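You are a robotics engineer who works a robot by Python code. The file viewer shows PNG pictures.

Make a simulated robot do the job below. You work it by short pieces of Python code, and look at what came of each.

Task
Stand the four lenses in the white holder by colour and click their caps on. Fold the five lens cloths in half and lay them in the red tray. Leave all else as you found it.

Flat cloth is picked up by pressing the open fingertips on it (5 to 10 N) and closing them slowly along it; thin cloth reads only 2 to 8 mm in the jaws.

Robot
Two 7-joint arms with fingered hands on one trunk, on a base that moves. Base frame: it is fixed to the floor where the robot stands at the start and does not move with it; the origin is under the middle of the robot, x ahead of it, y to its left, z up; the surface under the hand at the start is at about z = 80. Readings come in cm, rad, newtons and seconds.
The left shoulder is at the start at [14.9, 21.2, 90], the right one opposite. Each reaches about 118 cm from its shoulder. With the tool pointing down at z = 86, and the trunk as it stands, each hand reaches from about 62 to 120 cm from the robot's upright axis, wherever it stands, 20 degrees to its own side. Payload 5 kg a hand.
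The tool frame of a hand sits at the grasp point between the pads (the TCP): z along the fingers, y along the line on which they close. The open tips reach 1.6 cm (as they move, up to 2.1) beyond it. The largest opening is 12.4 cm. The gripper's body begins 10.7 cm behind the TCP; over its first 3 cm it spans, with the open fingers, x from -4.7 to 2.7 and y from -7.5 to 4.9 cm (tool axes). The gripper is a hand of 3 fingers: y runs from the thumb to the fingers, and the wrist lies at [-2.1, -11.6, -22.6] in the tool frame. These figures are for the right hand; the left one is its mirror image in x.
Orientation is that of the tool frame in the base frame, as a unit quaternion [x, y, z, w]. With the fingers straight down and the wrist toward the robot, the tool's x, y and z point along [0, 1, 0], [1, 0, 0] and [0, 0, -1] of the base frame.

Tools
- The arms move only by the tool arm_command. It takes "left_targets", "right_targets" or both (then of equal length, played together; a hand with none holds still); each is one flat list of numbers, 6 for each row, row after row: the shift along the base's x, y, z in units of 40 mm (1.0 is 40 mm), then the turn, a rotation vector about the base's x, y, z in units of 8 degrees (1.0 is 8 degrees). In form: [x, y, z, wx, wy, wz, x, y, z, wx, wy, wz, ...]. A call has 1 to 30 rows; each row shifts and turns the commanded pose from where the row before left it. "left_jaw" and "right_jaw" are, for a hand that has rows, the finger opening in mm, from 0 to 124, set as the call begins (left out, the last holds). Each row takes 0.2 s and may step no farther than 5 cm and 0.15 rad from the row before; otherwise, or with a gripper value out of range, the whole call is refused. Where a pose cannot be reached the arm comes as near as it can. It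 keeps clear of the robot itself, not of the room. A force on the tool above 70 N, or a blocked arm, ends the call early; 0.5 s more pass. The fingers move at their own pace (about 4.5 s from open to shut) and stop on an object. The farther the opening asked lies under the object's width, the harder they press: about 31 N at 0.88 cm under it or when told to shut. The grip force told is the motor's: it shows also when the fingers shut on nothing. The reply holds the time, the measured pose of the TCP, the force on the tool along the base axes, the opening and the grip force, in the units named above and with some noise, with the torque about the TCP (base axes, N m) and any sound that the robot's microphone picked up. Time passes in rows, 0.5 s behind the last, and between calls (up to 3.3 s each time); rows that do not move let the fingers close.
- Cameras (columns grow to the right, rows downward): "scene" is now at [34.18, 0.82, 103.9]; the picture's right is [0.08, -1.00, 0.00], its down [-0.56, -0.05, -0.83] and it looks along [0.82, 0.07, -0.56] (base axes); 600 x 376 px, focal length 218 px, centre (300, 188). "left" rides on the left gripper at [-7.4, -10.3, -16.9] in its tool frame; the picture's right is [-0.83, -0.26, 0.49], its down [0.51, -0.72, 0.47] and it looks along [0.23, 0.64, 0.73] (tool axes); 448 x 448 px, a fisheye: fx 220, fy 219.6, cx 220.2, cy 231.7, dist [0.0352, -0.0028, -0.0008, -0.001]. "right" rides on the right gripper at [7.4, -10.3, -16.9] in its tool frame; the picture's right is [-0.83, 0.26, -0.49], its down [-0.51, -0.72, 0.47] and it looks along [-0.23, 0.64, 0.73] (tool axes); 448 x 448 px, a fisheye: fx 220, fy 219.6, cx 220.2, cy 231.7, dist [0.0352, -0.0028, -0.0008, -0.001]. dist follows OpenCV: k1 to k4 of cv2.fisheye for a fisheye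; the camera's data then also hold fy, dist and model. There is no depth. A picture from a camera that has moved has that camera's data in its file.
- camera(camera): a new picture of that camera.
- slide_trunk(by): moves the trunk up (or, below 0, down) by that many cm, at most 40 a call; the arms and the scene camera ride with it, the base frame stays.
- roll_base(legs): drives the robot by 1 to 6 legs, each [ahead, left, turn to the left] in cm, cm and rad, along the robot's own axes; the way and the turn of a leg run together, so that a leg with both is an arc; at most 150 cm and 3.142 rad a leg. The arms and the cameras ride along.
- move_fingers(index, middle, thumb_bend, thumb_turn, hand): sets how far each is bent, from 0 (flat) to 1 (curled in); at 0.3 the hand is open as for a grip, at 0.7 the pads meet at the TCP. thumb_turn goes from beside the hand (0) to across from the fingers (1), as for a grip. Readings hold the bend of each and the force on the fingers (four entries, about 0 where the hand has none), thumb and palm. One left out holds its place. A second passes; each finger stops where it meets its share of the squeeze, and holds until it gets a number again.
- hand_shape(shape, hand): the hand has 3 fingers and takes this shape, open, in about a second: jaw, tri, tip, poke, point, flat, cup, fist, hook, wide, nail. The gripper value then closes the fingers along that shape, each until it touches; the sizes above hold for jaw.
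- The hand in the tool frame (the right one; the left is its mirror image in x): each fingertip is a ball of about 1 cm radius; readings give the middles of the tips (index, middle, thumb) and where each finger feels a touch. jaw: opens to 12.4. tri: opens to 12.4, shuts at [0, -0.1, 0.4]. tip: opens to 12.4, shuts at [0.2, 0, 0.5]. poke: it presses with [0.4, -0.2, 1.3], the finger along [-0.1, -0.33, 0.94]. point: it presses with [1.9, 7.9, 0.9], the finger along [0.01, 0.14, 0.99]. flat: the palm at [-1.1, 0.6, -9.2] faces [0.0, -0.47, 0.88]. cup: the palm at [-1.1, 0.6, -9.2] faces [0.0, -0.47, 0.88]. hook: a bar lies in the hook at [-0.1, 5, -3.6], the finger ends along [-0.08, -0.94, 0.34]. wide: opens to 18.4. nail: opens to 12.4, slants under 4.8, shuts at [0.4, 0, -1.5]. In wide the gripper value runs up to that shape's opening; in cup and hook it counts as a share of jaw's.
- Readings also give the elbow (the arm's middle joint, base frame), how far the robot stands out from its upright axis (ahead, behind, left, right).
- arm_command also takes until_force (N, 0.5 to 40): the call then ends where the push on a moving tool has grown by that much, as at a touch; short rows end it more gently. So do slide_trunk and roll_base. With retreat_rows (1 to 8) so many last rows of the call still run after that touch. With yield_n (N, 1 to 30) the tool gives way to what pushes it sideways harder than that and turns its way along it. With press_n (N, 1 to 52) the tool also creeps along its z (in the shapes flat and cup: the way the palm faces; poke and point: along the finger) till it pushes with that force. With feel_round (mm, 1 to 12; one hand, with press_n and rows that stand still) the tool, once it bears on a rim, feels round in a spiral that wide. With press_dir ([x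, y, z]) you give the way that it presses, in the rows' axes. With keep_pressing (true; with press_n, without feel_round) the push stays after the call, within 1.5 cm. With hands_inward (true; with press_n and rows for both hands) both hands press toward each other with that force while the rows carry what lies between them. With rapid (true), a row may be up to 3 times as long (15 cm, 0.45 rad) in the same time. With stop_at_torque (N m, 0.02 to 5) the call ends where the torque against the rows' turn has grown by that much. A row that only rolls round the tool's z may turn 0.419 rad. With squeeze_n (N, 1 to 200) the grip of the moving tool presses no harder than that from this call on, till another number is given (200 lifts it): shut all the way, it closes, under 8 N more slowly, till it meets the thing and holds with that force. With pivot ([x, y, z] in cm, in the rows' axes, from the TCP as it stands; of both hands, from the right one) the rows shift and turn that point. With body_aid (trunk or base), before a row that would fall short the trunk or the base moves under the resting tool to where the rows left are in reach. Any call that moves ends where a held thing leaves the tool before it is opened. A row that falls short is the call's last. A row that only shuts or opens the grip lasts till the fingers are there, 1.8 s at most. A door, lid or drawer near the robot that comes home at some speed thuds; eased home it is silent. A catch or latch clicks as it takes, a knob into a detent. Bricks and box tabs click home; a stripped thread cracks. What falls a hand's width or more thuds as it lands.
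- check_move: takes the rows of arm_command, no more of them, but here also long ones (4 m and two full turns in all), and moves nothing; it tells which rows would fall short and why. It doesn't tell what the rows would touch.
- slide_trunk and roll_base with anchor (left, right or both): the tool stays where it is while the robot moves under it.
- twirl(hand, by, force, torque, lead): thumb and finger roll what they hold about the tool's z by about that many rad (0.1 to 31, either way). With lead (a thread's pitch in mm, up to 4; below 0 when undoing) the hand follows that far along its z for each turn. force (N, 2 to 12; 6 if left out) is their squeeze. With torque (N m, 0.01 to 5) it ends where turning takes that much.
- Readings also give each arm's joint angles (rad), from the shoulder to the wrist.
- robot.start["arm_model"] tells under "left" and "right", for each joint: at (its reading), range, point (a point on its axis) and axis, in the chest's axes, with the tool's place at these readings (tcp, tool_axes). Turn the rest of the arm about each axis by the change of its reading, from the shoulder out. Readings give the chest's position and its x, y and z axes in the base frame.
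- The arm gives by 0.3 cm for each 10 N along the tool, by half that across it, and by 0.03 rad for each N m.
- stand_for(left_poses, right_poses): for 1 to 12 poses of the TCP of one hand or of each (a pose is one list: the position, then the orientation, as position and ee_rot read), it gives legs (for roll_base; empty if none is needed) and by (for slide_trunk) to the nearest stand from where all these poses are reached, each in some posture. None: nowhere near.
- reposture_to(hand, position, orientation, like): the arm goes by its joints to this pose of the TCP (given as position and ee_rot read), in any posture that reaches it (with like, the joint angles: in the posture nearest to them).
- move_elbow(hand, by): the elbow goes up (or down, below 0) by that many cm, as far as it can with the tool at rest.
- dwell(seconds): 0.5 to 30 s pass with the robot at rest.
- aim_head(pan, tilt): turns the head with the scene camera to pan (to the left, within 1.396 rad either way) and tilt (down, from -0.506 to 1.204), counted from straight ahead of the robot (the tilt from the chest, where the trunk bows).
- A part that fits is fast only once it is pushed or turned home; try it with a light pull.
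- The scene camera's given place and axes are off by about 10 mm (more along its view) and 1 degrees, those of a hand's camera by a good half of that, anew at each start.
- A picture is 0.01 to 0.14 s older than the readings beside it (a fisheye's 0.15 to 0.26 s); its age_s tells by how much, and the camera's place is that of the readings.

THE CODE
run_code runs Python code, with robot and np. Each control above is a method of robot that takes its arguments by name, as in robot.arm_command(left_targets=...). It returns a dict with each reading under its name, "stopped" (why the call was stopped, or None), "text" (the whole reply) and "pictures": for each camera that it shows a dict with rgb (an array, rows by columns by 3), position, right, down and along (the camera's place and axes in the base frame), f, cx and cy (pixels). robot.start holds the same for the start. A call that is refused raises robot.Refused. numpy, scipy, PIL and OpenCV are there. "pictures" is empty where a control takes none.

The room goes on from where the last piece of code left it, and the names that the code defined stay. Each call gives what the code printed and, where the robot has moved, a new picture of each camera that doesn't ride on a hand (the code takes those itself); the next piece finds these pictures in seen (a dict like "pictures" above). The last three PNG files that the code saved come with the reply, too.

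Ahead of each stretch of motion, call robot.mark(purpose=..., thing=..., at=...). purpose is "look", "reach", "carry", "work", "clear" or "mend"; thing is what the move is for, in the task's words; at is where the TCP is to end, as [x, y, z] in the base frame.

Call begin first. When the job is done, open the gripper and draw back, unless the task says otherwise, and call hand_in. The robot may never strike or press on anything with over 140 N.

Request:
begin()

```text
The code runs in /workdir/runs/start0.
clock: 0.0
left_position: [66.67, 21.49, 103.02]
left_ee_rot: [0.707, 0.707, -0.002, 0.0]
left_wrist_force: [0.0, 0.0, 0.0]
left_torque: [0.0, 0.0, 0.0]
left_gripper_width: 12.38
left_finger_force: 0.0
left_shape: jaw
left_bend: [0.3, 0.3, 0.3, 0.97]
left_finger forces: [0.0, 0.0, 0.1, 0.0, 0.0, 0.1]
left_fingertips: [[-0.85, 7.15, 0.36], [1.6, 7.11, 0.47], [-0.03, -7.23, 0.19]]
left_joint angles: [2.723, 0.97, -1.127, 2.054, 1.527, -1.827, 1.045]
left_elbow: [42.12, 58.79, 102.0]
right_position: [67.49, -30.35, 101.57]
right_ee_rot: [0.705, 0.709, -0.002, -0.001]
right_wrist_force: [0.0, 0.0, 0.0]
right_torque: [0.0, 0.0, 0.0]
right_gripper_width: 12.38
right_finger_force: 0.1
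right_shape: jaw
right_bend: [0.3, 0.3, 0.3, 0.97]
right_finger forces: [0.0, 0.0, 0.0, 0.1, 0.0, 0.0]
right_fingertips: [[0.92, 7.08, 0.41], [-1.59, 7.16, 0.45], [0.04, -7.26, 0.21]]
right_joint angles: [2.712, 1.138, -1.157, 2.032, -1.613, 1.756, -2.281]
right_elbow: [36.0, -63.18, 99.29]
trunk travel left (down, up): [-10.2, 46.2]
robot x, y, heading: [-0.13, 0.16, 0.001]
stands out: [77.0, 30.0, 68.0, 72.0]
chest position: [13.48, 0.01, 91.45]
chest axes: [[0.7036, 0.0, -0.7106], [0.0, 1.0, 0.0], [0.7106, 0.0, 0.7036]]
head pan, tilt: [0.082, 0.599]
at 0 s; pictures: scene
```

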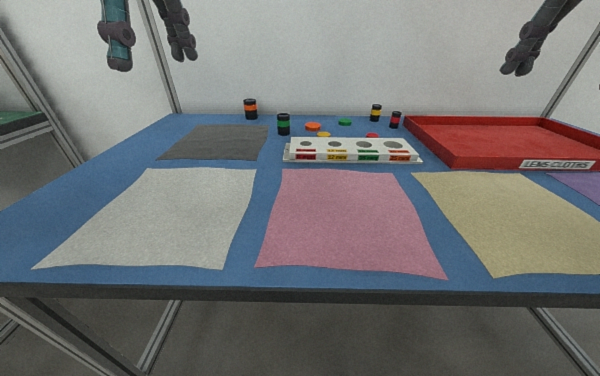

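```python
import numpy as np, cv2, json
from PIL import Image
print(robot.start.keys())
for k,v in robot.start.items():
    if k not in ('pictures','text'): print(k, v)
P={}
for c in ['scene','left','right']:
    r=robot.camera(camera=c)
    print(r['text'])
    p=r['pictures'][c]; P[c]=p
    print({k:v for k,v in p.items() if k!='rgb'})
    im=Image.fromarray(p['rgb']); im=im.resize((im.width*2,im.height*2),Image.LANCZOS); im.save(c+'.png')
```

```text
dict_keys(['stopped', 'text', 'clock', 'left_position', 'left_ee_rot', 'left_wrist_force', 'left_torque', 'left_gripper_width', 'left_finger_force', 'left_shape', 'left_bend', 'left_finger forces', 'left_fingertips', 'left_joint angles', 'left_elbow', 'right_position', 'right_ee_rot', 'right_wrist_force', 'right_torque', 'right_gripper_width', 'right_finger_force', 'right_shape', 'right_bend', 'right_finger forces', 'right_fingertips', 'right_joint angles', 'right_elbow', 'trunk travel left (down, up)', 'robot x, y, heading', 'stands out', 'chest position', 'chest axes', 'head pan, tilt', 'pictures', 'arm_model'])
stopped None
clock 0.0
left_position [66.67, 21.49, 103.02]
left_ee_rot [0.707, 0.707, -0.002, 0.0]
left_wrist_force [0.0, 0.0, 0.0]
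left_torque [0.0, 0.0, 0.0]
left_gripper_width 12.38
left_finger_force 0.0
left_shape jaw
left_bend [0.3, 0.3, 0.3, 0.97]
left_finger forces [0.0, 0.0, 0.1, 0.0, 0.0, 0.1]
left_fingertips [[-0.85, 7.15, 0.36], [1.6, 7.11, 0.47], [-0.03, -7.23, 0.19]]
left_joint angles [2.723, 0.97, -1.127, 2.054, 1.527, -1.827, 1.045]
left_elbow [42.12, 58.79, 102.0]
right_position [67.49, -30.35, 101.57]
right_ee_rot [0.705, 0.709, -0.002, -0.001]
right_wrist_force [0.0, 0.0, 0.0]
right_torque [0.0, 0.0, 0.0]
right_gripper_width 12.38
right_finger_force 0.1
right_shape jaw
right_bend [0.3, 0.3, 0.3, 0.97]
right_finger forces [0.0, 0.0, 0.0, 0.1, 0.0, 0.0]
right_fingertips [[0.92, 7.08, 0.41], [-1.59, 7.16, 0.45], [0.04, -7.26, 0.21]]
right_joint angles [2.712, 1.138, -1.157, 2.032, -1.613, 1.756, -2.281]
right_elbow [36.0, -63.18, 99.29]
trunk travel left (down, up) [-10.2, 46.2]
robot x, y, heading [-0.13, 0.16, 0.001]
stands out [77.0, 30.0, 68.0, 72.0]
chest position [13.48, 0.01, 91.45]
chest axes [[0.7036, 0.0, -0.7106], [0.0, 1.0, 0.0], [0.7106, 0.0, 0.7036]]
head pan, tilt [0.082, 0.599]
arm_model {'left': {'at': [2.72306, 0.97023, -1.12766, 2.05443, 1.52786, -1.82684, 1.04563], 'range': [[-1.15192, 2.96706], [-0.40143, 2.56563], [-2.56563, 2.56563], [0.03491, 2.51327], [-2.86234, 2.86234], [-2.00713, 2.00713], [-3.00197, 3.00197]], 'point': [[2.0, 12.79, 0.0], [2.0, 21.17, 0.0], [5.3, 33.01, 7.41], [12.67, 58.81, 27.77], [10.63, 48.77, 38.15], [5.06, 23.68, 53.68], [10.51, 23.67, 52.92]], 'axis': [[0.0, -1.0, 0.0], [-0.9137, 0.0, 0.4064], [-0.2297, -0.825, -0.5163], [0.9692, -0.2423, -0.0439], [0.1854, 0.8356, -0.5171], [-0.1203, -0.503, -0.8559], [-0.9904, 0.0021, 0.138]], 'slides': [False, False, False, False, False, False, False], 'tcp': [29.2, 21.49, 45.95], 'tool_axes': [[0.0018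, 1.0, -0.0022], [0.7062, 0.0003, 0.708], [0.708, -0.0028, -0.7062]]}, 'right': {'at': [2.71172, 1.13795, -1.15785, 2.03209, -1.61303, 1.75598, -2.28115], 'range': [[-1.15192, 2.96706], [-0.40143, 2.56563], [-2.56563, 2.56563], [0.03491, 2.51327], [-2.86234, 2.86234], [-2.00713, 2.00713], [-3.00197, 3.00197]], 'point': [[2.0, -12.8, 0.0], [2.0, -21.17, 0.0], [4.51, -34.2, 5.47], [10.3, -63.22, 21.56], [9.5, -54.96, 33.54], [6.67, -32.49, 53.27], [12.11, -32.49, 52.5]], 'axis': [[0.0, -1.0, 0.0], [0.909, 0.0, -0.4167], [0.1748, -0.9078, 0.3813], [-0.9844, -0.1684, 0.0505], [-0.0942, 0.7481, 0.6569], [-0.1067, 0.6484, -0.7538], [0.9902, 0.0009, -0.1394]], 'slides': [False, False, False, False, False, False, False], 'tcp': [30.8, -30.35, 45.49], 'tool_axes': [[-0.0016, 1.0, -0.0046], [0.7073, 0.0044, 0.7069], [0.7069, -0.0022, -0.7073]]}}
taken
{'position': array([ 34.18,   0.82, 103.9 ]), 'right': array([ 0.0813, -0.9967,  0.    ]), 'down': array([-0.5623, -0.0458, -0.8257]), 'along': array([ 0.823 ,  0.0671, -0.5641]), 'f': 217.5, 'cx': 300.0, 'cy': 188.0, 'age_s': 0.037}
taken
{'position': array([ 56.36,  14.18, 120.04]), 'right': array([-0.2621, -0.8322, -0.4887]), 'down': array([-0.7237,  0.5045, -0.471 ]), 'along': array([ 0.6384,  0.2302, -0.7344]), 'f': 220.0, 'cx': 220.2, 'cy': 231.7, 'fy': 219.6, 'dist': array([ 0.0352, -0.0028, -0.0008, -0.001 ]), 'model': 'fisheye', 'age_s': 0.2}
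taken
{'position': array([ 57.2 , -22.98, 118.49]), 'right': array([ 0.2686, -0.8273,  0.4934]), 'down': array([-0.7208, -0.5125, -0.4668]), 'along': array([ 0.639 , -0.2303, -0.7339]), 'f': 220.0, 'cx': 220.2, 'cy': 231.7, 'fy': 219.6, 'dist': array([ 0.0352, -0.0028, -0.0008, -0.001 ]), 'model': 'fisheye', 'age_s': 0.176}
at 0 s; pictures: scene.png, left.png, right.png
```

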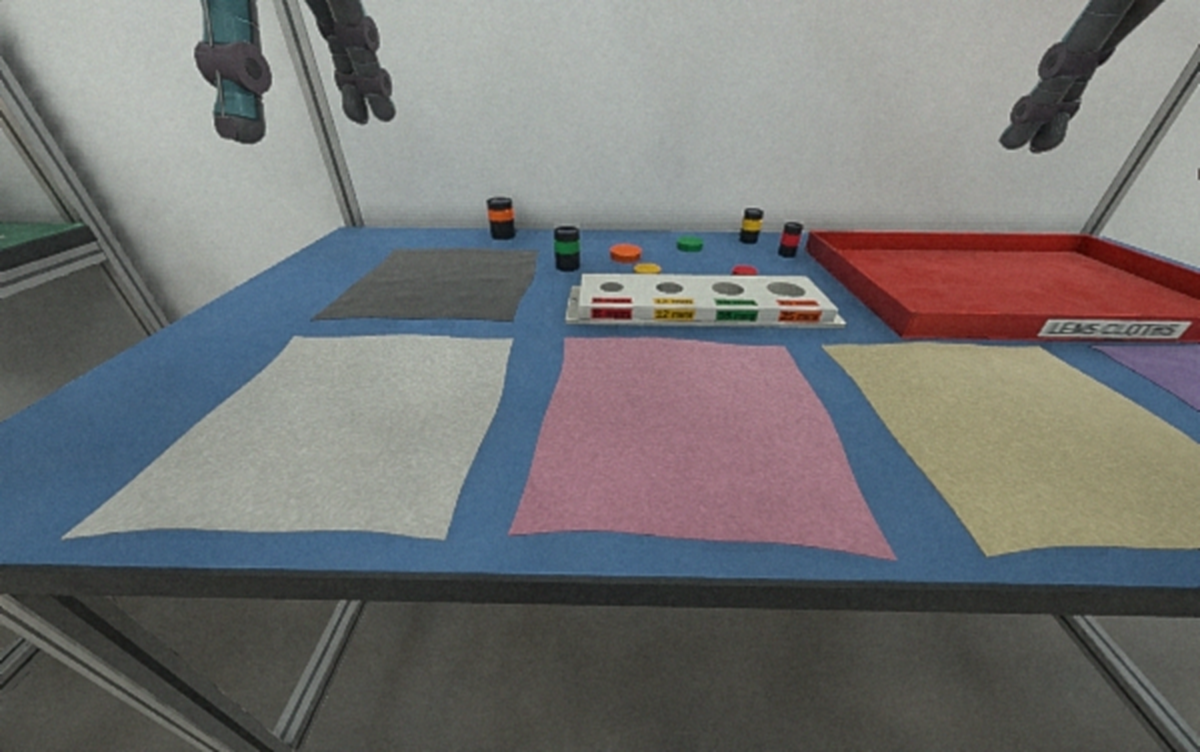

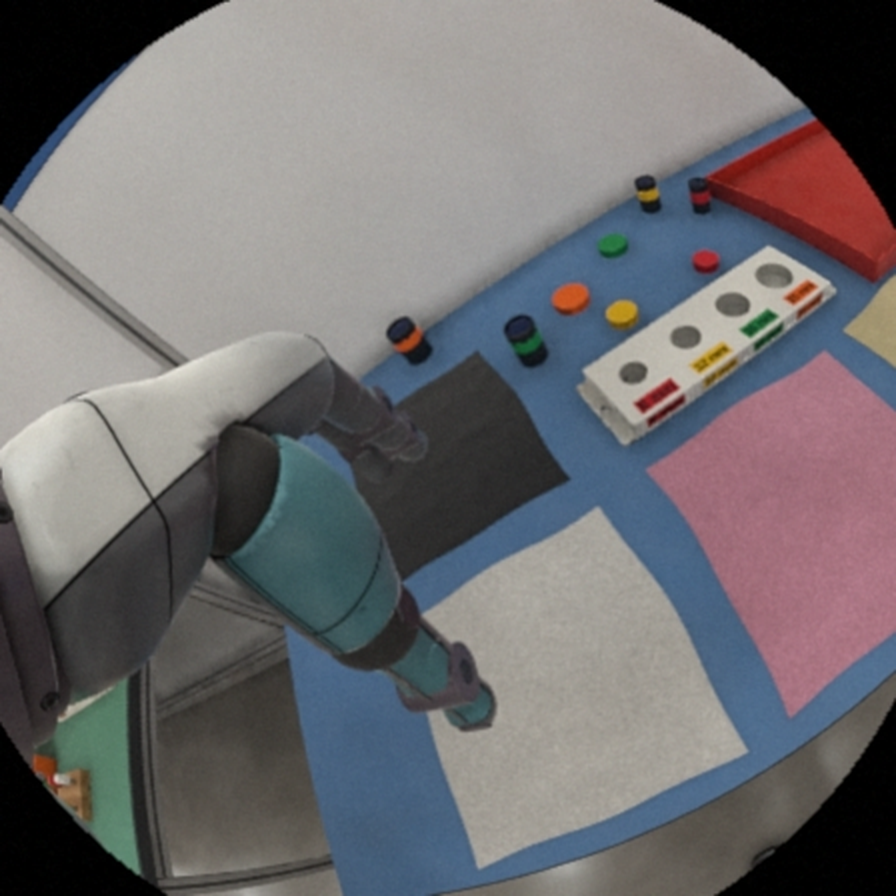

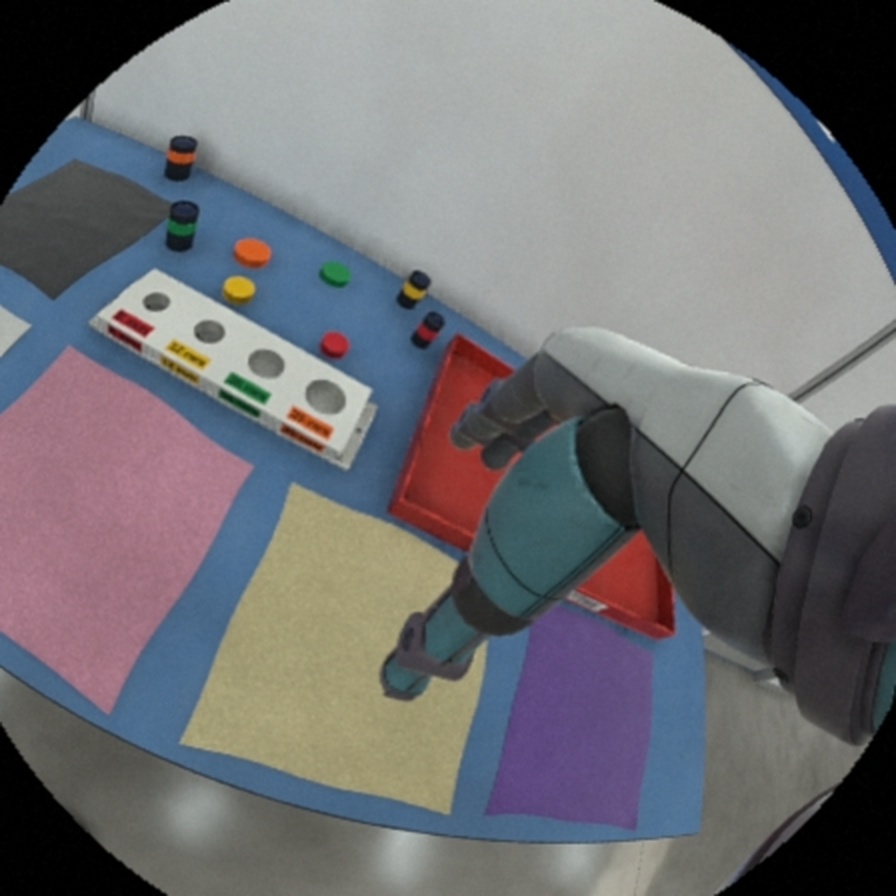

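```python
from scipy.spatial.transform import Rotation as Rot
import time
def snap(c,n=6):
    acc=None
    for i in range(n):
        r=robot.camera(camera=c); p=r['pictures'][c]
        a=p['rgb'].astype(float)
        acc=a if acc is None else acc+a
    p=dict(p); p['rgb']=(acc/n); 
    return p
def ray(p,u,v):
    if p.get('model')=='fisheye':
        x=(u-p['cx'])/p['f']; y=(v-p['cy'])/p['fy']
        td=np.hypot(x,y); th=td
        k=p['dist']
        for _ in range(20):
            f=th*(1+k[0]*th**2+k[1]*th**4+k[2]*th**6+k[3]*th**8)-td
            df=1+3*k[0]*th**2+5*k[1]*th**4+7*k[2]*th**6+9*k[3]*th**8
            th-=f/df
        s=np.sin(th)/td if td>1e-9 else 1
        d=np.array([x*s,y*s,np.cos(th)])
    else:
        d=np.array([(u-p['cx'])/p['f'],(v-p['cy'])/p['f'],1.0])
    w=d[0]*np.array(p['right'])+d[1]*np.array(p['down'])+d[2]*np.array(p['along'])
    return w/np.linalg.norm(w)
def proj(p,X):
    X=np.asarray(X,float); D=X-np.array(p['position'])
    x=D@np.array(p['right']); y=D@np.array(p['down']); z=D@np.array(p['along'])
    if p.get('model')=='fisheye':
        r=np.hypot(x,y); th=np.arctan2(r,z); k=p['dist']
        td=th*(1+k[0]*th**2+k[1]*th**4+k[2]*th**6+k[3]*th**8)
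        return np.stack([p['cx']+p['f']*td*x/np.maximum(r,1e-9),p['cy']+p['fy']*td*y/np.maximum(r,1e-9)],-1)
    return np.stack([p['cx']+p['f']*x/z,p['cy']+p['f']*y/z],-1)
def onz(p,u,v,z):
    d=ray(p,u,v); o=np.array(p['position']); return o+d*(z-o[2])/d[2]
def tri(obs):
    A=np.zeros((3,3)); b=np.zeros(3)
    for p,u,v in obs:
        d=ray(p,u,v); M=np.eye(3)-np.outer(d,d); A+=M; b+=M@np.array(p['position'])
    X=np.linalg.solve(A,b)
    return X,[np.round(proj(p,X)-[u,v],1) for p,u,v in obs]
def crop(p,u0,v0,u1,v1,s,name,grid=10,gamma=1.0,marks=None):
    a=np.clip(p['rgb'],0,255)
    a=(255*(a/255)**gamma).astype(np.uint8)
    M=np.array([[s,0,-(u0)*s],[0,s,-(v0)*s]],float)
    im=cv2.warpAffine(a,M,(int((u1-u0)*s),int((v1-v0)*s)),flags=cv2.INTER_CUBIC)
    im=np.ascontiguousarray(im)
    if grid:
        for u in range(int(np.ceil(u0/grid))*grid,int(u1),grid):
            x=int((u-u0)*s); cv2.line(im,(x,0),(x,8),(255,255,0),1); cv2.putText(im,str(u),(x+2,20),0,0.35,(255,255,0),1)
        for v in range(int(np.ceil(v0/grid))*grid,int(v1),grid):
            y=int((v-v0)*s); cv2.line(im,(0,y),(8,y),(255,255,0),1); cv2.putText(im,str(v),(10,y+4),0,0.35,(255,255,0),1)
    if marks is not None:
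        for m in marks:
            cv2.circle(im,(int(round((m[0]-u0)*s)),int(round((m[1]-v0)*s))),1,(0,255,255),-1)
    Image.fromarray(im).save(name)
    return im
def topview(p,z,x0,x1,y0,y1,ppc,name=None,grid=5,gamma=1.0):
    # picture up = +x, left = +y
    H=int((x1-x0)*ppc); W=int((y1-y0)*ppc)
    xs=x1-(np.arange(H))/ppc; ys=y1-(np.arange(W))/ppc
    X=np.stack(list(np.meshgrid(xs,ys,indexing='ij'))+[np.full((H,W),z)],-1)
    uv=proj(p,X).astype(np.float32)
    a=(255*(np.clip(p['rgb'],0,255)/255)**gamma).astype(np.float32)
    im=cv2.remap(a,uv[...,0],uv[...,1],cv2.INTER_CUBIC)
    im=np.ascontiguousarray(np.clip(im,0,255).astype(np.uint8))
    if grid:
        for x in np.arange(np.ceil(x0/grid)*grid,x1,grid):
            r=int(round((x1-x)*ppc)); cv2.putText(im,'%g'%x,(2,r+4),0,0.38,(255,255,0),1)
            for y in np.arange(np.ceil(y0/grid)*grid,y1,grid):
                c=int(round((y1-y)*ppc)); cv2.drawMarker(im,(c,r),(255,255,0),cv2.MARKER_CROSS,5,1)
        for y in np.arange(np.ceil(y0/grid)*grid,y1,grid):
            c=int(round((y1-y)*ppc)); cv2.putText(im,'%g'%y,(c-8,12),0,0.38,(255,255,0),1)
    if name: Image.fromarray(im).save(name)
    return im
t=time.time()
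S0=snap('scene',10); L0=snap('left',10); R0=snap('right',10)
print(time.time()-t)
crop(S0,230,85,440,175,6,'a.png',gamma=0.8)
crop(L0,180,70,430,240,5,'b.png',gamma=0.8)
crop(R0,30,55,250,245,5,'c.png',gamma=0.8)
```

```text
7.141056776046753
at 0 s; pictures: a.png, b.png, c.png
```

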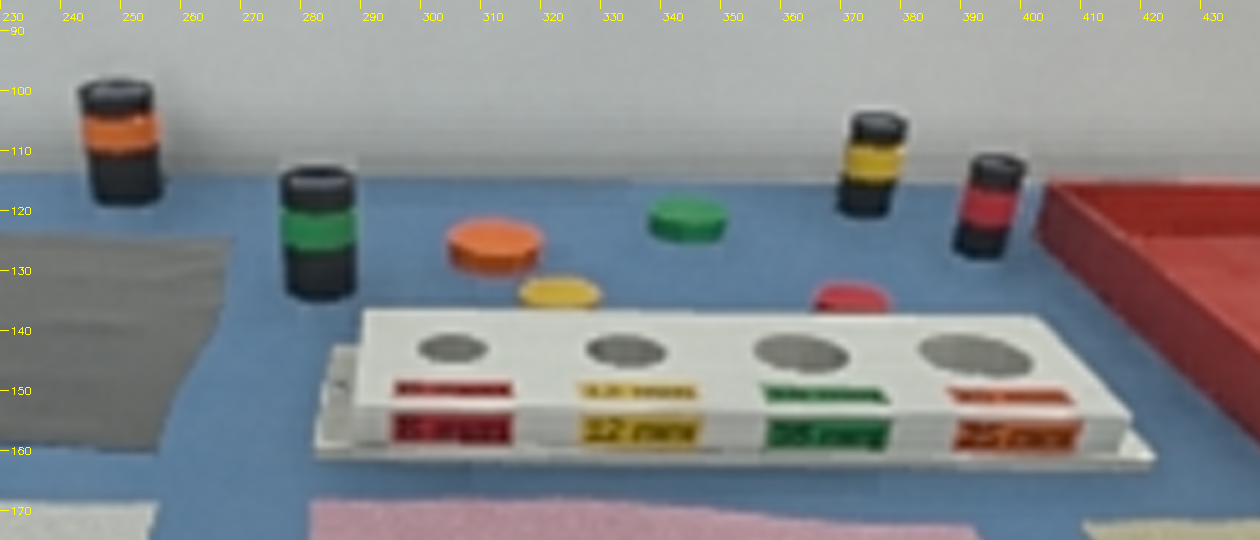

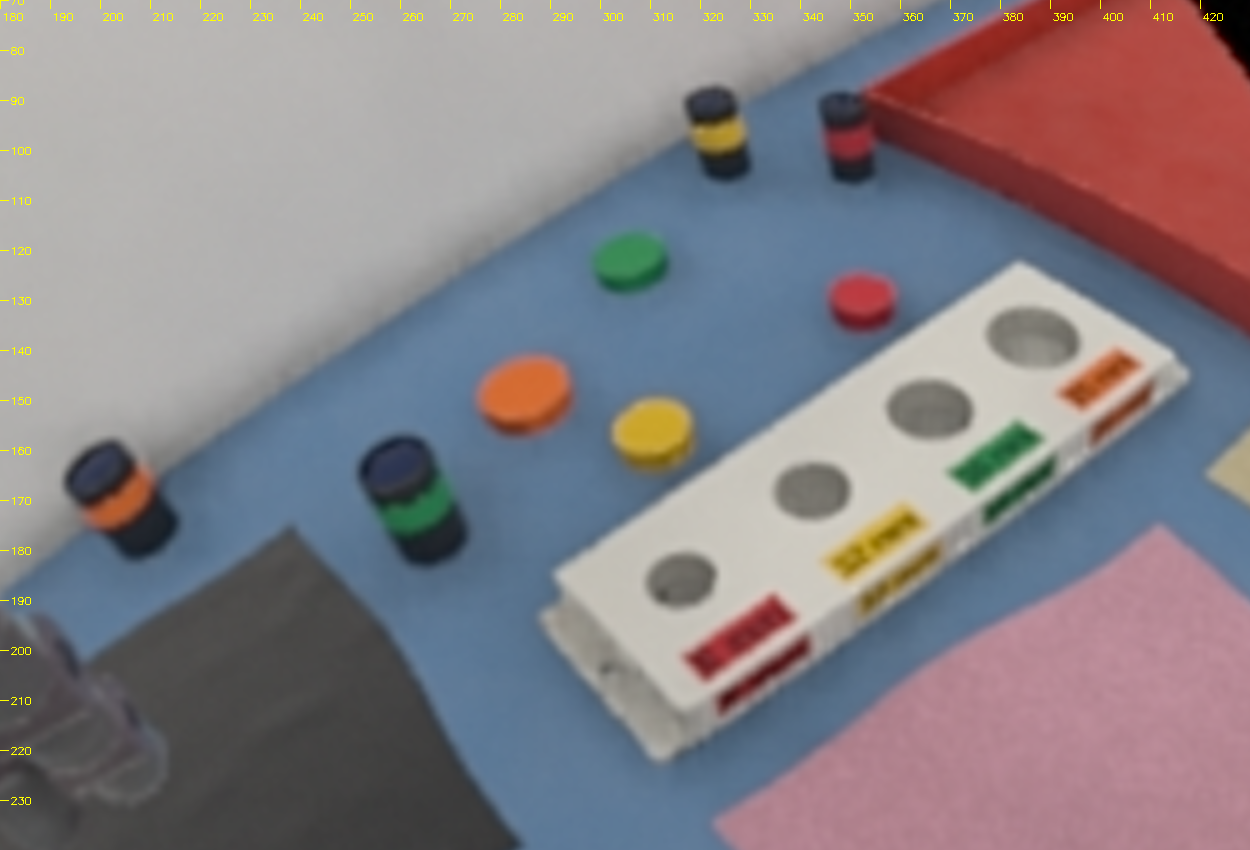

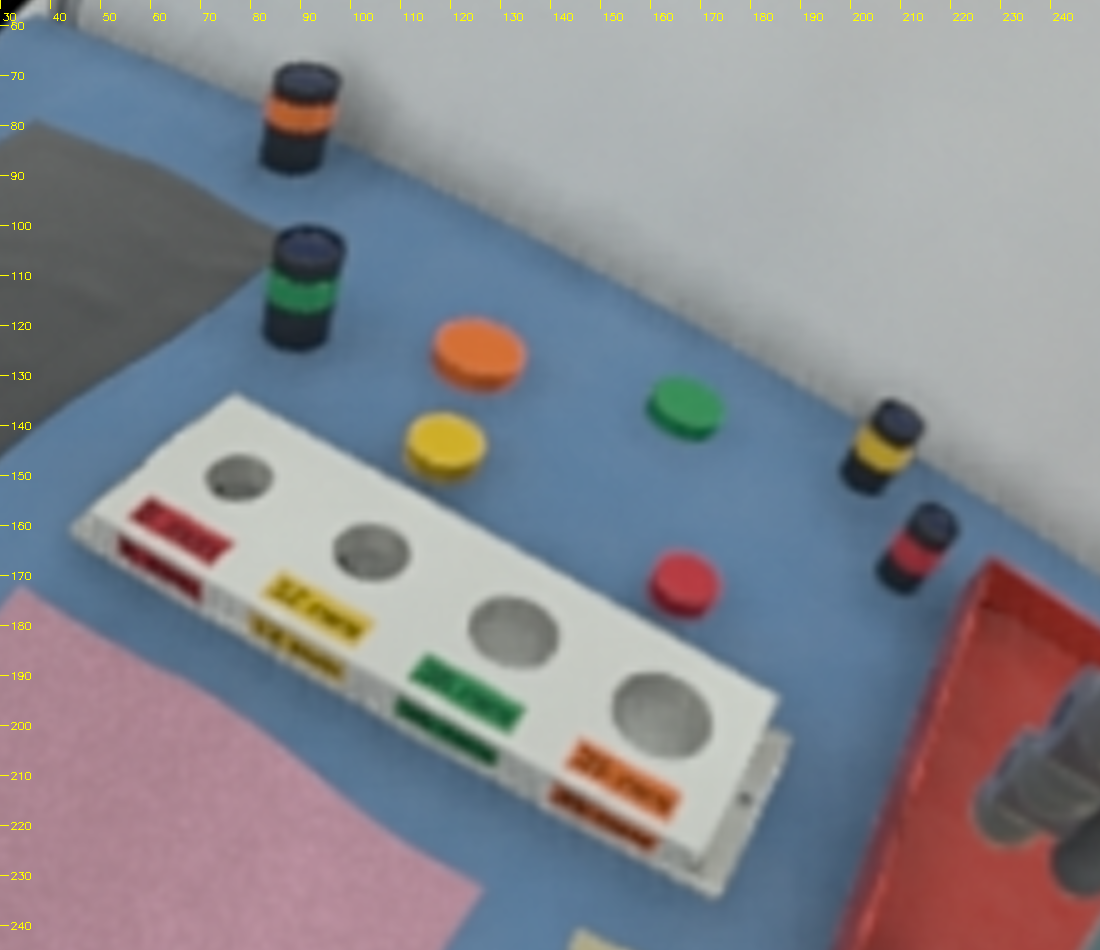

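```python
fs=lambda x,y:(230+x/6,85+y/6); fl=lambda x,y:(180+x/5,70+y/5); fr=lambda x,y:(30+x/5,55+y/5)
F={'h_r':((453,348),(681,580),(239,477)),'h_y':((626,351),(812,491),(371,552)),'h_g':((802,353),(930,409),(513,632)),'h_o':((976,356),(1033,337),(661,715)),
'BL':((363,311),(554,574),(237,394)),'BR':((1036,317),(1020,262),(779,696)),'FR':((1131,414),(1174,353),(700,853)),'FL':((358,406),(686,709),(91,511)),
'c_o':((495,238),(523,388),(480,347)),'c_g':((688,212),(630,256),(687,401)),'c_y':((560,291),(652,426),(445,439)),'c_r':((852,297),(863,294),(685,578)),
'l_o':((116,88),(95,467),(307,78)),'l_g':((317,177),(393,459),(309,246)),'l_y':((879,121),(710,101),(899,417)),'l_r':((998,163),(843,105),(935,521))}
OB={k:(fs(*a),fl(*b),fr(*c)) for k,(a,b,c) in F.items()}
for k,(a,b,c) in OB.items():
    X,e=tri([(S0,*a),(L0,*b),(R0,*c)]); X2,e2=tri([(L0,*b),(R0,*c)])
    print(k,X.round(2),e,'| LR',X2.round(2),e2)
topview(S0,80,45,115,-75,55,9,'a.png')
topview(L0,80,45,115,-75,55,9,'b.png')
topview(R0,80,45,115,-75,55,9,'c.png')
```

```text
h_r [86.54  2.78 82.23] [array([ 3.5, -0.6]), array([-3.2,  0.6]), array([-2. ,  1.1])] | LR [86.27  2.21 82.7 ] [array([-0.8, -1.4]), array([-0.9,  1.3])]
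h_y [86.87 -4.64 82.28] [array([ 4. , -0.9]), array([-3.4,  0.9]), array([-2.2,  1. ])] | LR [86.52 -5.21 82.87] [array([-0.7, -1.3]), array([-0.8,  1.3])]
h_g [ 87.16 -12.04  82.43] [array([ 4.3, -1.3]), array([-3.3,  1.1]), array([-2.1,  0.9])] | LR [ 86.7  -12.51  83.15] [array([-0.6, -1.1]), array([-0.7,  1.1])]
h_o [ 87.49 -19.34  82.51] [array([ 4.7, -1.7]), array([-3.3,  1.3]), array([-2.,  1.])] | LR [ 86.89 -19.68  83.41] [array([-0.6, -1. ]), array([-0.7,  1.1])]
BL [90.89  7.08 82.01] [array([ 3.5, -0.4]), array([-3.2,  0.5]), array([-2.1,  1. ])] | LR [90.61  6.43 82.44] [array([-0.8, -1.4]), array([-0.9,  1.3])]
BR [ 91.94 -23.17  82.66] [array([ 4.8, -1.8]), array([-3.2,  1.2]), array([-2.1,  0.9])] | LR [ 91.22 -23.44  83.62] [array([-0.5, -1. ]), array([-0.7,  1. ])]
FR [ 82.27 -23.8   82.62] [array([ 5.4, -2.3]), array([-3.7,  1.4]), array([-2.1,  1.5])] | LR [ 81.62 -23.97  83.78] [array([-0.7, -1.3]), array([-0.9,  1.4])]
FL [80.72  6.24 82.23] [array([ 3.4, -1.1]), array([-3.4,  0.8]), array([-1.8,  1.7])] | LR [80.48  5.65 82.85] [array([-0.9, -1.6]), array([-1. ,  1.4])]
c_o [104.38   1.46  81.15] [array([ 3.1, -0.4]), array([-2.4,  0.9]), array([-1.5,  0.3])] | LR [103.92   0.86  81.61] [array([-0.3, -0.6]), array([-0.4,  0.6])]
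c_g [109.72  -9.44  81.31] [array([ 3.3, -0.8]), array([-2.3,  1.1]), array([-1.5,  0.1])] | LR [109.1   -9.97  81.88] [array([-0.2, -0.5]), array([-0.3,  0.4])]
c_y [96.52 -1.98 81.22] [array([ 3.4, -0.6]), array([-2.7,  1. ]), array([-1.7,  0.4])] | LR [96.11 -2.54 81.73] [array([-0.4, -0.8]), array([-0.5,  0.7])]
c_r [ 96.73 -16.19  81.45] [array([ 4.1, -1.2]), array([-2.8,  1.3]), array([-1.8,  0.4])] | LR [ 96.11 -16.63  82.19] [array([-0.3, -0.6]), array([-0.4,  0.6])]
l_o [113.49  24.34  86.17] [array([2.6, 0.5]), array([-1.8,  0.6]), array([-1.1, -0.2])] | LR [113.28  23.75  86.26] [array([-0.2, -0.3]), array([-0.2,  0.3])]
l_g [99.29 10.3  85.55] [array([ 3.2, -0.3]), array([-2.3,  1.4]), array([-1.2, -0.1])] | LR [98.96  9.66 85.91] [array([-0.1, -0.2]), array([-0.1,  0.2])]
l_y [113.88 -20.13  85.55] [array([ 3.3, -0.9]), array([-1.9,  1.2]), array([-1.4, -0.2])] | LR [113.22 -20.53  86.07] [array([-0.1, -0.2]), array([-0.1,  0.1])]
l_r [107.17 -25.07  85.24] [array([ 3.9, -1.4]), array([-2.2,  1.5]), array([-1.5, -0.1])] | LR [106.39 -25.38  85.94] [array([-0.1, -0.2]), array([-0.1,  0.1])]
at 0 s; pictures: a.png, b.png, c.png
```

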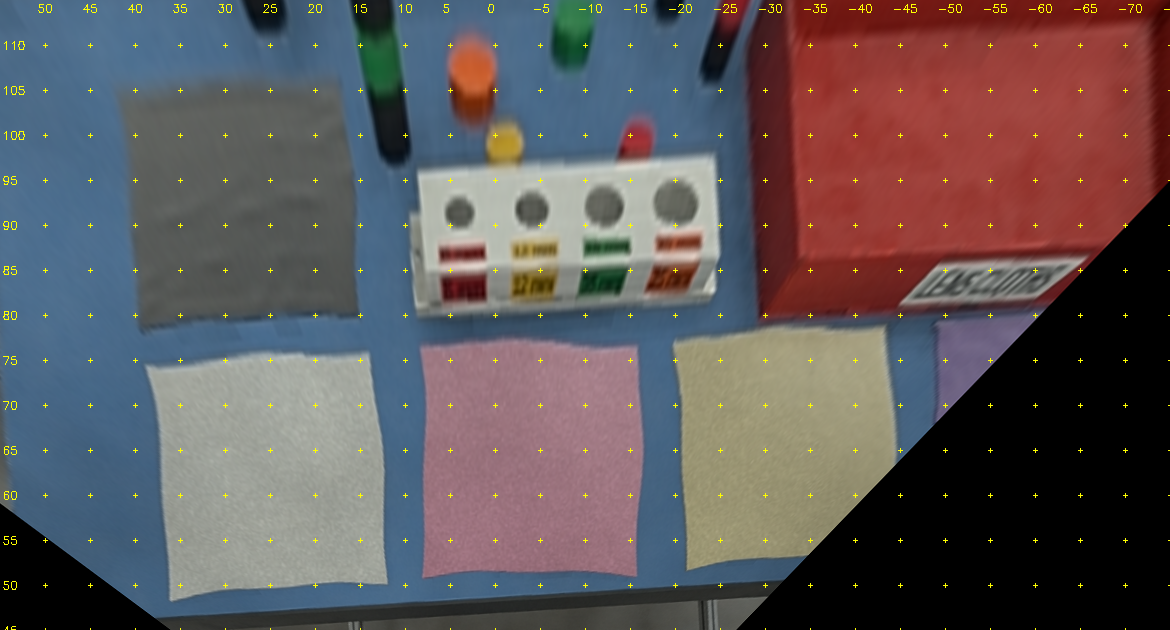

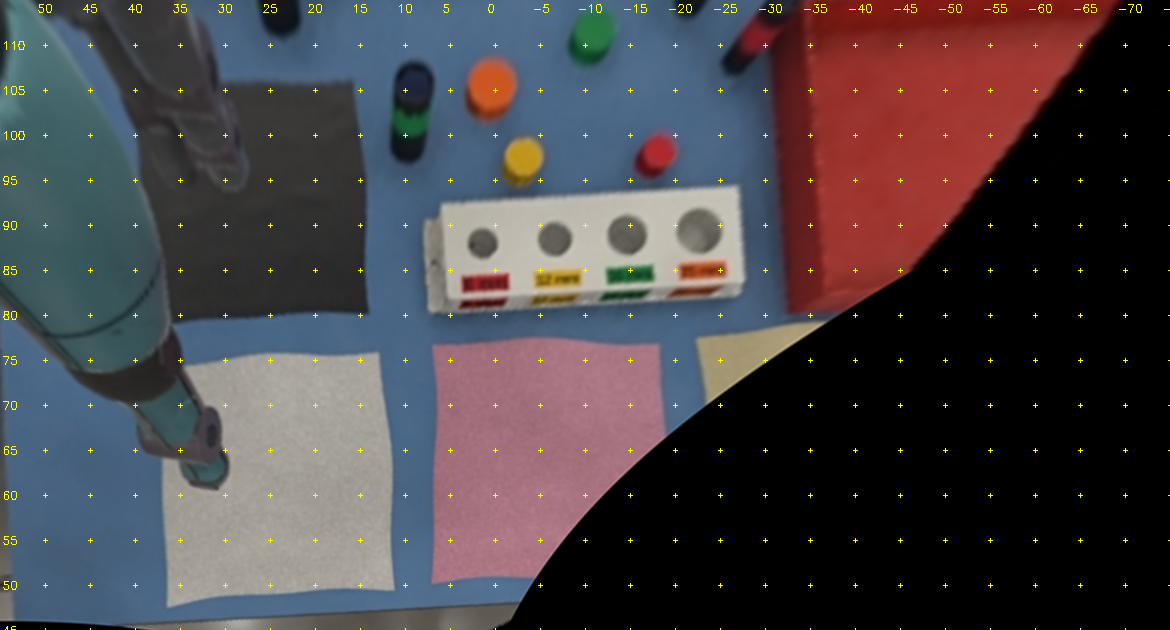

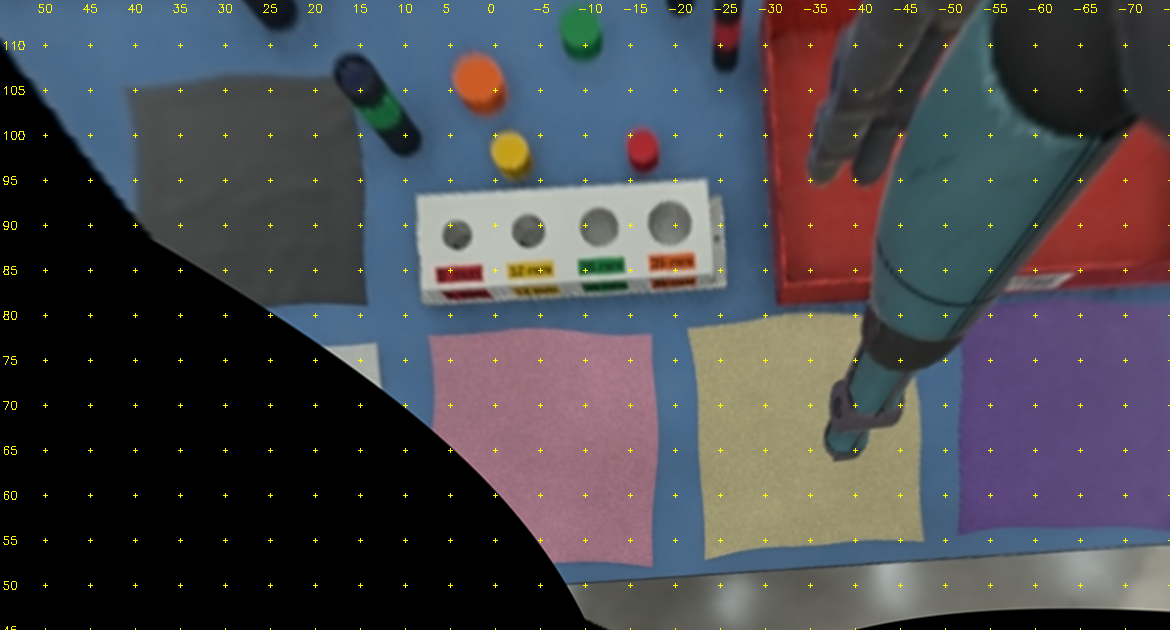

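```python
st=robot.start
def pose(r,h): return np.array(r[h+'_position'],float), Rot.from_quat(r[h+'_ee_rot'])
def tipsW(r,h):
    p,R=pose(r,h); return p+R.apply(np.array(r[h+'_fingertips']))
tl=tipsW(st,'left'); tr=tipsW(st,'right')
a=crop(S0,80,0,220,90,5,'t.png',gamma=0.7,marks=proj(S0,tl))
b=crop(S0,480,0,600,90,5,'t.png',gamma=0.7,marks=proj(S0,tr))
Image.fromarray(np.hstack([a,b])).save('a.png')
a=crop(L0,150,180,270,380,5,'t.png',gamma=0.6,marks=proj(L0,tl))
b=crop(R0,175,180,295,380,5,'t.png',gamma=0.6,marks=proj(R0,tr))
Image.fromarray(np.hstack([a,b])).save('b.png')
print(proj(S0,tl),proj(S0,tr),proj(L0,tl),proj(R0,tr))
# corner patches
C={'pinkBL':(77,7.2),'pinkBR':(77,-17),'pinkFL':(51,7.2),'pinkFR':(51.5,-16.5),'whiteBR':(76,13.3),'whiteFR':(50,11.5),'whiteFL':(48,36.3),'greyFR':(80.3,14.5),'greyBR':(106,16.5),'greyBL':(105.5,41),'yelBL':(77.8,-21.3),'yelFL':(52.5,-22.5)}
rows=[]
CP={}
for nm,p in (('S',S0),('L',L0),('R',R0)):
    row=[]
    for k,(x,y) in C.items():
        u,v=np.round(proj(p,[x,y,80]))
        CP[nm,k]=(u-10,v-10)
        im=crop(p,u-10,v-10,u+10,v+10,10,'t.png',grid=0,gamma=0.7)
        cv2.putText(im,nm+' '+k,(2,12),0,0.45,(255,255,0),1)
        row.append(im)
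    rows.append(np.vstack([np.hstack(row[:6]),np.hstack(row[6:])]))
Image.fromarray(np.vstack(rows)).save('c.png')
```

```text
[[196.27123625  48.96143141]
 [181.60324271  49.79077457]
 [123.08216282  51.54906606]] [[521.63278479  61.6642715 ]
 [538.79603047  62.00793479]
 [647.65119273  71.21758716]] [[207.67608711 221.50000096]
 [191.44817555 232.85756446]
 [239.12296091 349.06575954]] [[232.35854995 221.95068149]
 [249.55075892 232.62568817]
 [201.33733787 349.94789716]]
at 0 s; pictures: b.png, t.png, c.png
```

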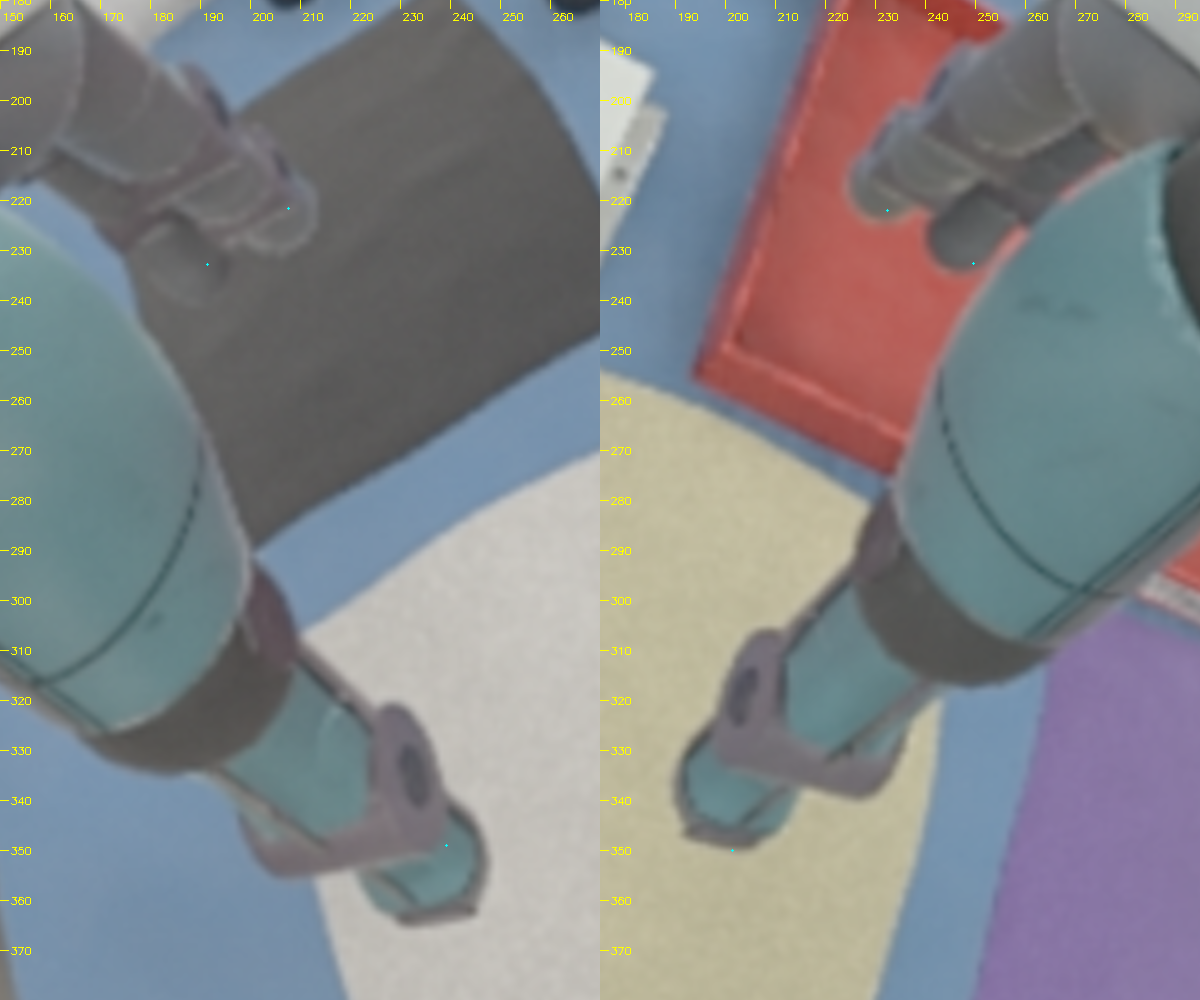

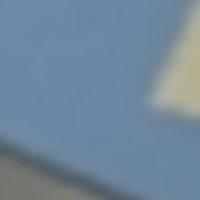

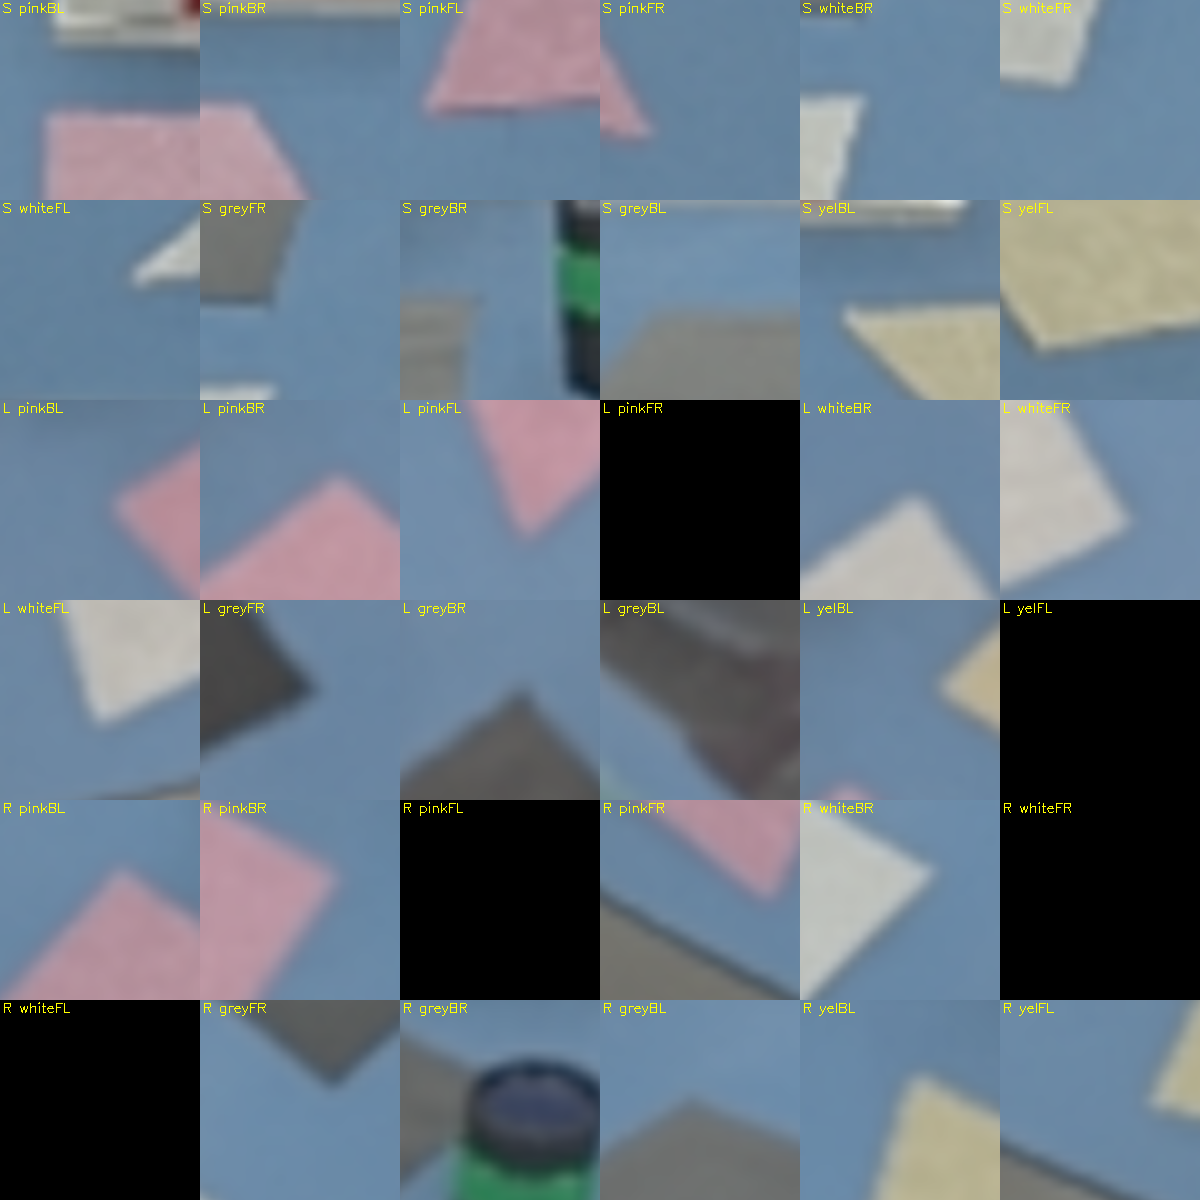

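```python
from scipy.optimize import least_squares
pk={'S':{'pinkBL':(46,113),'pinkBR':(250,104),'pinkFL':(424,113),'pinkFR':(656,137),'whiteBR':(865,96),'whiteFR':(1072,86),'whiteFL':(130,286),'greyFR':(273,304),'greyBR':(479,297),'greyBL':(655,312),'yelBL':(840,310),'yelFL':(1040,351)},
'L':{'pinkBL':(111,506),'pinkBR':(340,475),'pinkFL':(527,545),'whiteBR':(917,493),'whiteFR':(1133,522),'whiteFL':(98,727),'greyFR':(319,690),'greyBR':(522,685),'yelBL':(937,686)},
'R':{'pinkBL':(121,868),'pinkBR':(340,877),'pinkFR':(772,904),'whiteBR':(937,871),'greyFR':(334,1090),'greyBL':(690,1098),'yelBL':(915,1073),'yelFL':(1147,1106)}}
obs=[]
for nm in pk:
    for k,(x,y) in pk[nm].items():
        u0,v0=CP[nm,k]; obs.append((nm,k,u0+(x%200)/10,v0+(y%200)/10))
for k,(a,b,c) in OB.items():
    obs+= [('S',k,*a),('L',k,*b),('R',k,*c)]
def corr(p,e):
    # e: translation (cam axes, cm), rotation (cam axes, rad)
    M=np.array([p['right'],p['down'],p['along']]).T
    U,_,Vt=np.linalg.svd(M); M=U@Vt
    q=dict(p); q['position']=np.array(p['position'])+M@e[:3]
    M2=M@Rot.from_rotvec(e[3:6]).as_matrix()
    q['right'],q['down'],q['along']=M2.T
    return q
names=list(C)+list(OB)
cams={'S':S0,'L':L0,'R':R0}
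X0=np.array([tri([(cams[n],u,v) for n,k,u,v in obs if k==kk])[0] for kk in names])
tipobs={'L':[(205.5,222.5),(187.5,233),(235,352)],'R':[(232,217),(248.5,226.5),(202,337.5)]}
def res(x):
    E={'S':x[0:6],'L':x[6:12],'R':x[12:18]}; A={'L':x[18:21],'R':x[21:24]}; zt,zh=x[24:26]
    X=x[26:].reshape(-1,3); r=[]
    cc={n:corr(cams[n],E[n]) for n in cams}
    for n,T in (('L',tl),('R',tr)):
        r+=list(((proj(cc[n],T)-np.array(tipobs[n]))/1.5).ravel())
        cc[n]['position']=cc[n]['position']+A[n]; r+=list(A[n]/0.25)
    for n,k,u,v in obs: r+=list((proj(cc[n],X[names.index(k)])-[u,v])/0.35)
    for i,k in enumerate(names):
        if k in C: r.append((X[i,2]-zt)/0.1)
        if k[:2]=='h_' or k in('BL','BR','FL','FR'): r.append((X[i,2]-zh)/0.02)
    r+=list(E['S'][:3]/[0.7,0.7,1.2])+list(E['S'][3:]/0.012)
    for n in 'LR': r+=list(E[n][:3]/0.45)+list(E[n][3:]/0.009)
    r.append((zt-80.2)/1.0)
    return np.array(r)
sol=least_squares(res,np.r_[np.zeros(24),80,82.5,X0.ravel()])
x=sol.x; np.set_printoptions(suppress=True,linewidth=150,precision=3)
print(sol.cost,len(sol.fun)); print(x[:6],x[6:12],x[12:18],x[18:26],sep='\n')
PT={k:X for k,X in zip(names,x[26:].reshape(-1,3))}
for k in names: print(k,PT[k].round(2))
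ECAM={'scene':x[:6].copy(),'left':x[6:12].copy(),'right':x[12:18].copy()}
print(sol.fun[:18])
Sc=corr(S0,ECAM['scene']); Lc=corr(L0,ECAM['left']); Rc=corr(R0,ECAM['right'])
zt=x[24]
a=crop(Sc,80,0,220,90,5,'t.png',gamma=0.7,marks=proj(Sc,tl))
b=crop(Sc,480,0,600,90,5,'t.png',gamma=0.7,marks=proj(Sc,tr))
Image.fromarray(np.hstack([a,b])).save('a.png')
topview(Rc,zt,45,130,-95,55,8,'b.png'); topview(Lc,zt,45,130,-85,65,8,'c.png')
```

```text
23.79349558211565 211
[ 0.906 -0.718 -1.064 -0.013  0.007 -0.001]
[ 0.416  0.052  0.482  0.003 -0.005 -0.002]
[-0.104  0.65  -0.799 -0.002  0.005 -0.001]
[ 0.079  0.112 -0.186 -0.102  0.002  0.093 80.056 82.418]
pinkBL [76.8   7.23 80.08]
pinkBR [ 77.01 -17.64  80.06]
pinkFL [50.66  7.2  80.09]
pinkFR [ 50.93 -17.69  80.03]
whiteBR [76.06 12.95 80.1 ]
whiteFR [50.05 11.15 80.05]
whiteFL [48.07 35.95 80.05]
greyFR [80.24 14.01 80.02]
greyBR [106.    15.87  80.06]
greyBL [104.16  40.61  80.07]
yelBL [ 77.66 -21.64  80.07]
yelFL [ 51.63 -23.46  80.  ]
h_r [86.09  2.39 82.42]
h_y [86.49 -5.03 82.42]
h_g [ 86.91 -12.46  82.42]
h_o [ 87.33 -19.85  82.42]
BL [90.21  6.6  82.41]
BR [ 91.98 -23.79  82.42]
FR [ 82.17 -24.39  82.42]
FL [80.32  5.83 82.42]
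c_o [104.02   1.02  81.19]
c_g [109.72  -9.94  81.14]
c_y [96.17 -2.39 81.28]
c_r [ 96.69 -16.71  81.28]
l_o [112.57  23.63  86.41]
l_g [98.62  9.8  85.8 ]
l_y [114.24 -20.8   85.26]
l_r [107.54 -25.82  84.91]
[-0.389 -0.61   0.673  0.085  0.113  0.283  0.317  0.447 -0.742 -0.14  -0.39  -0.037  0.284  0.016  0.488 -0.408  0.01   0.372]
at 0 s; pictures: a.png, b.png, c.png
```

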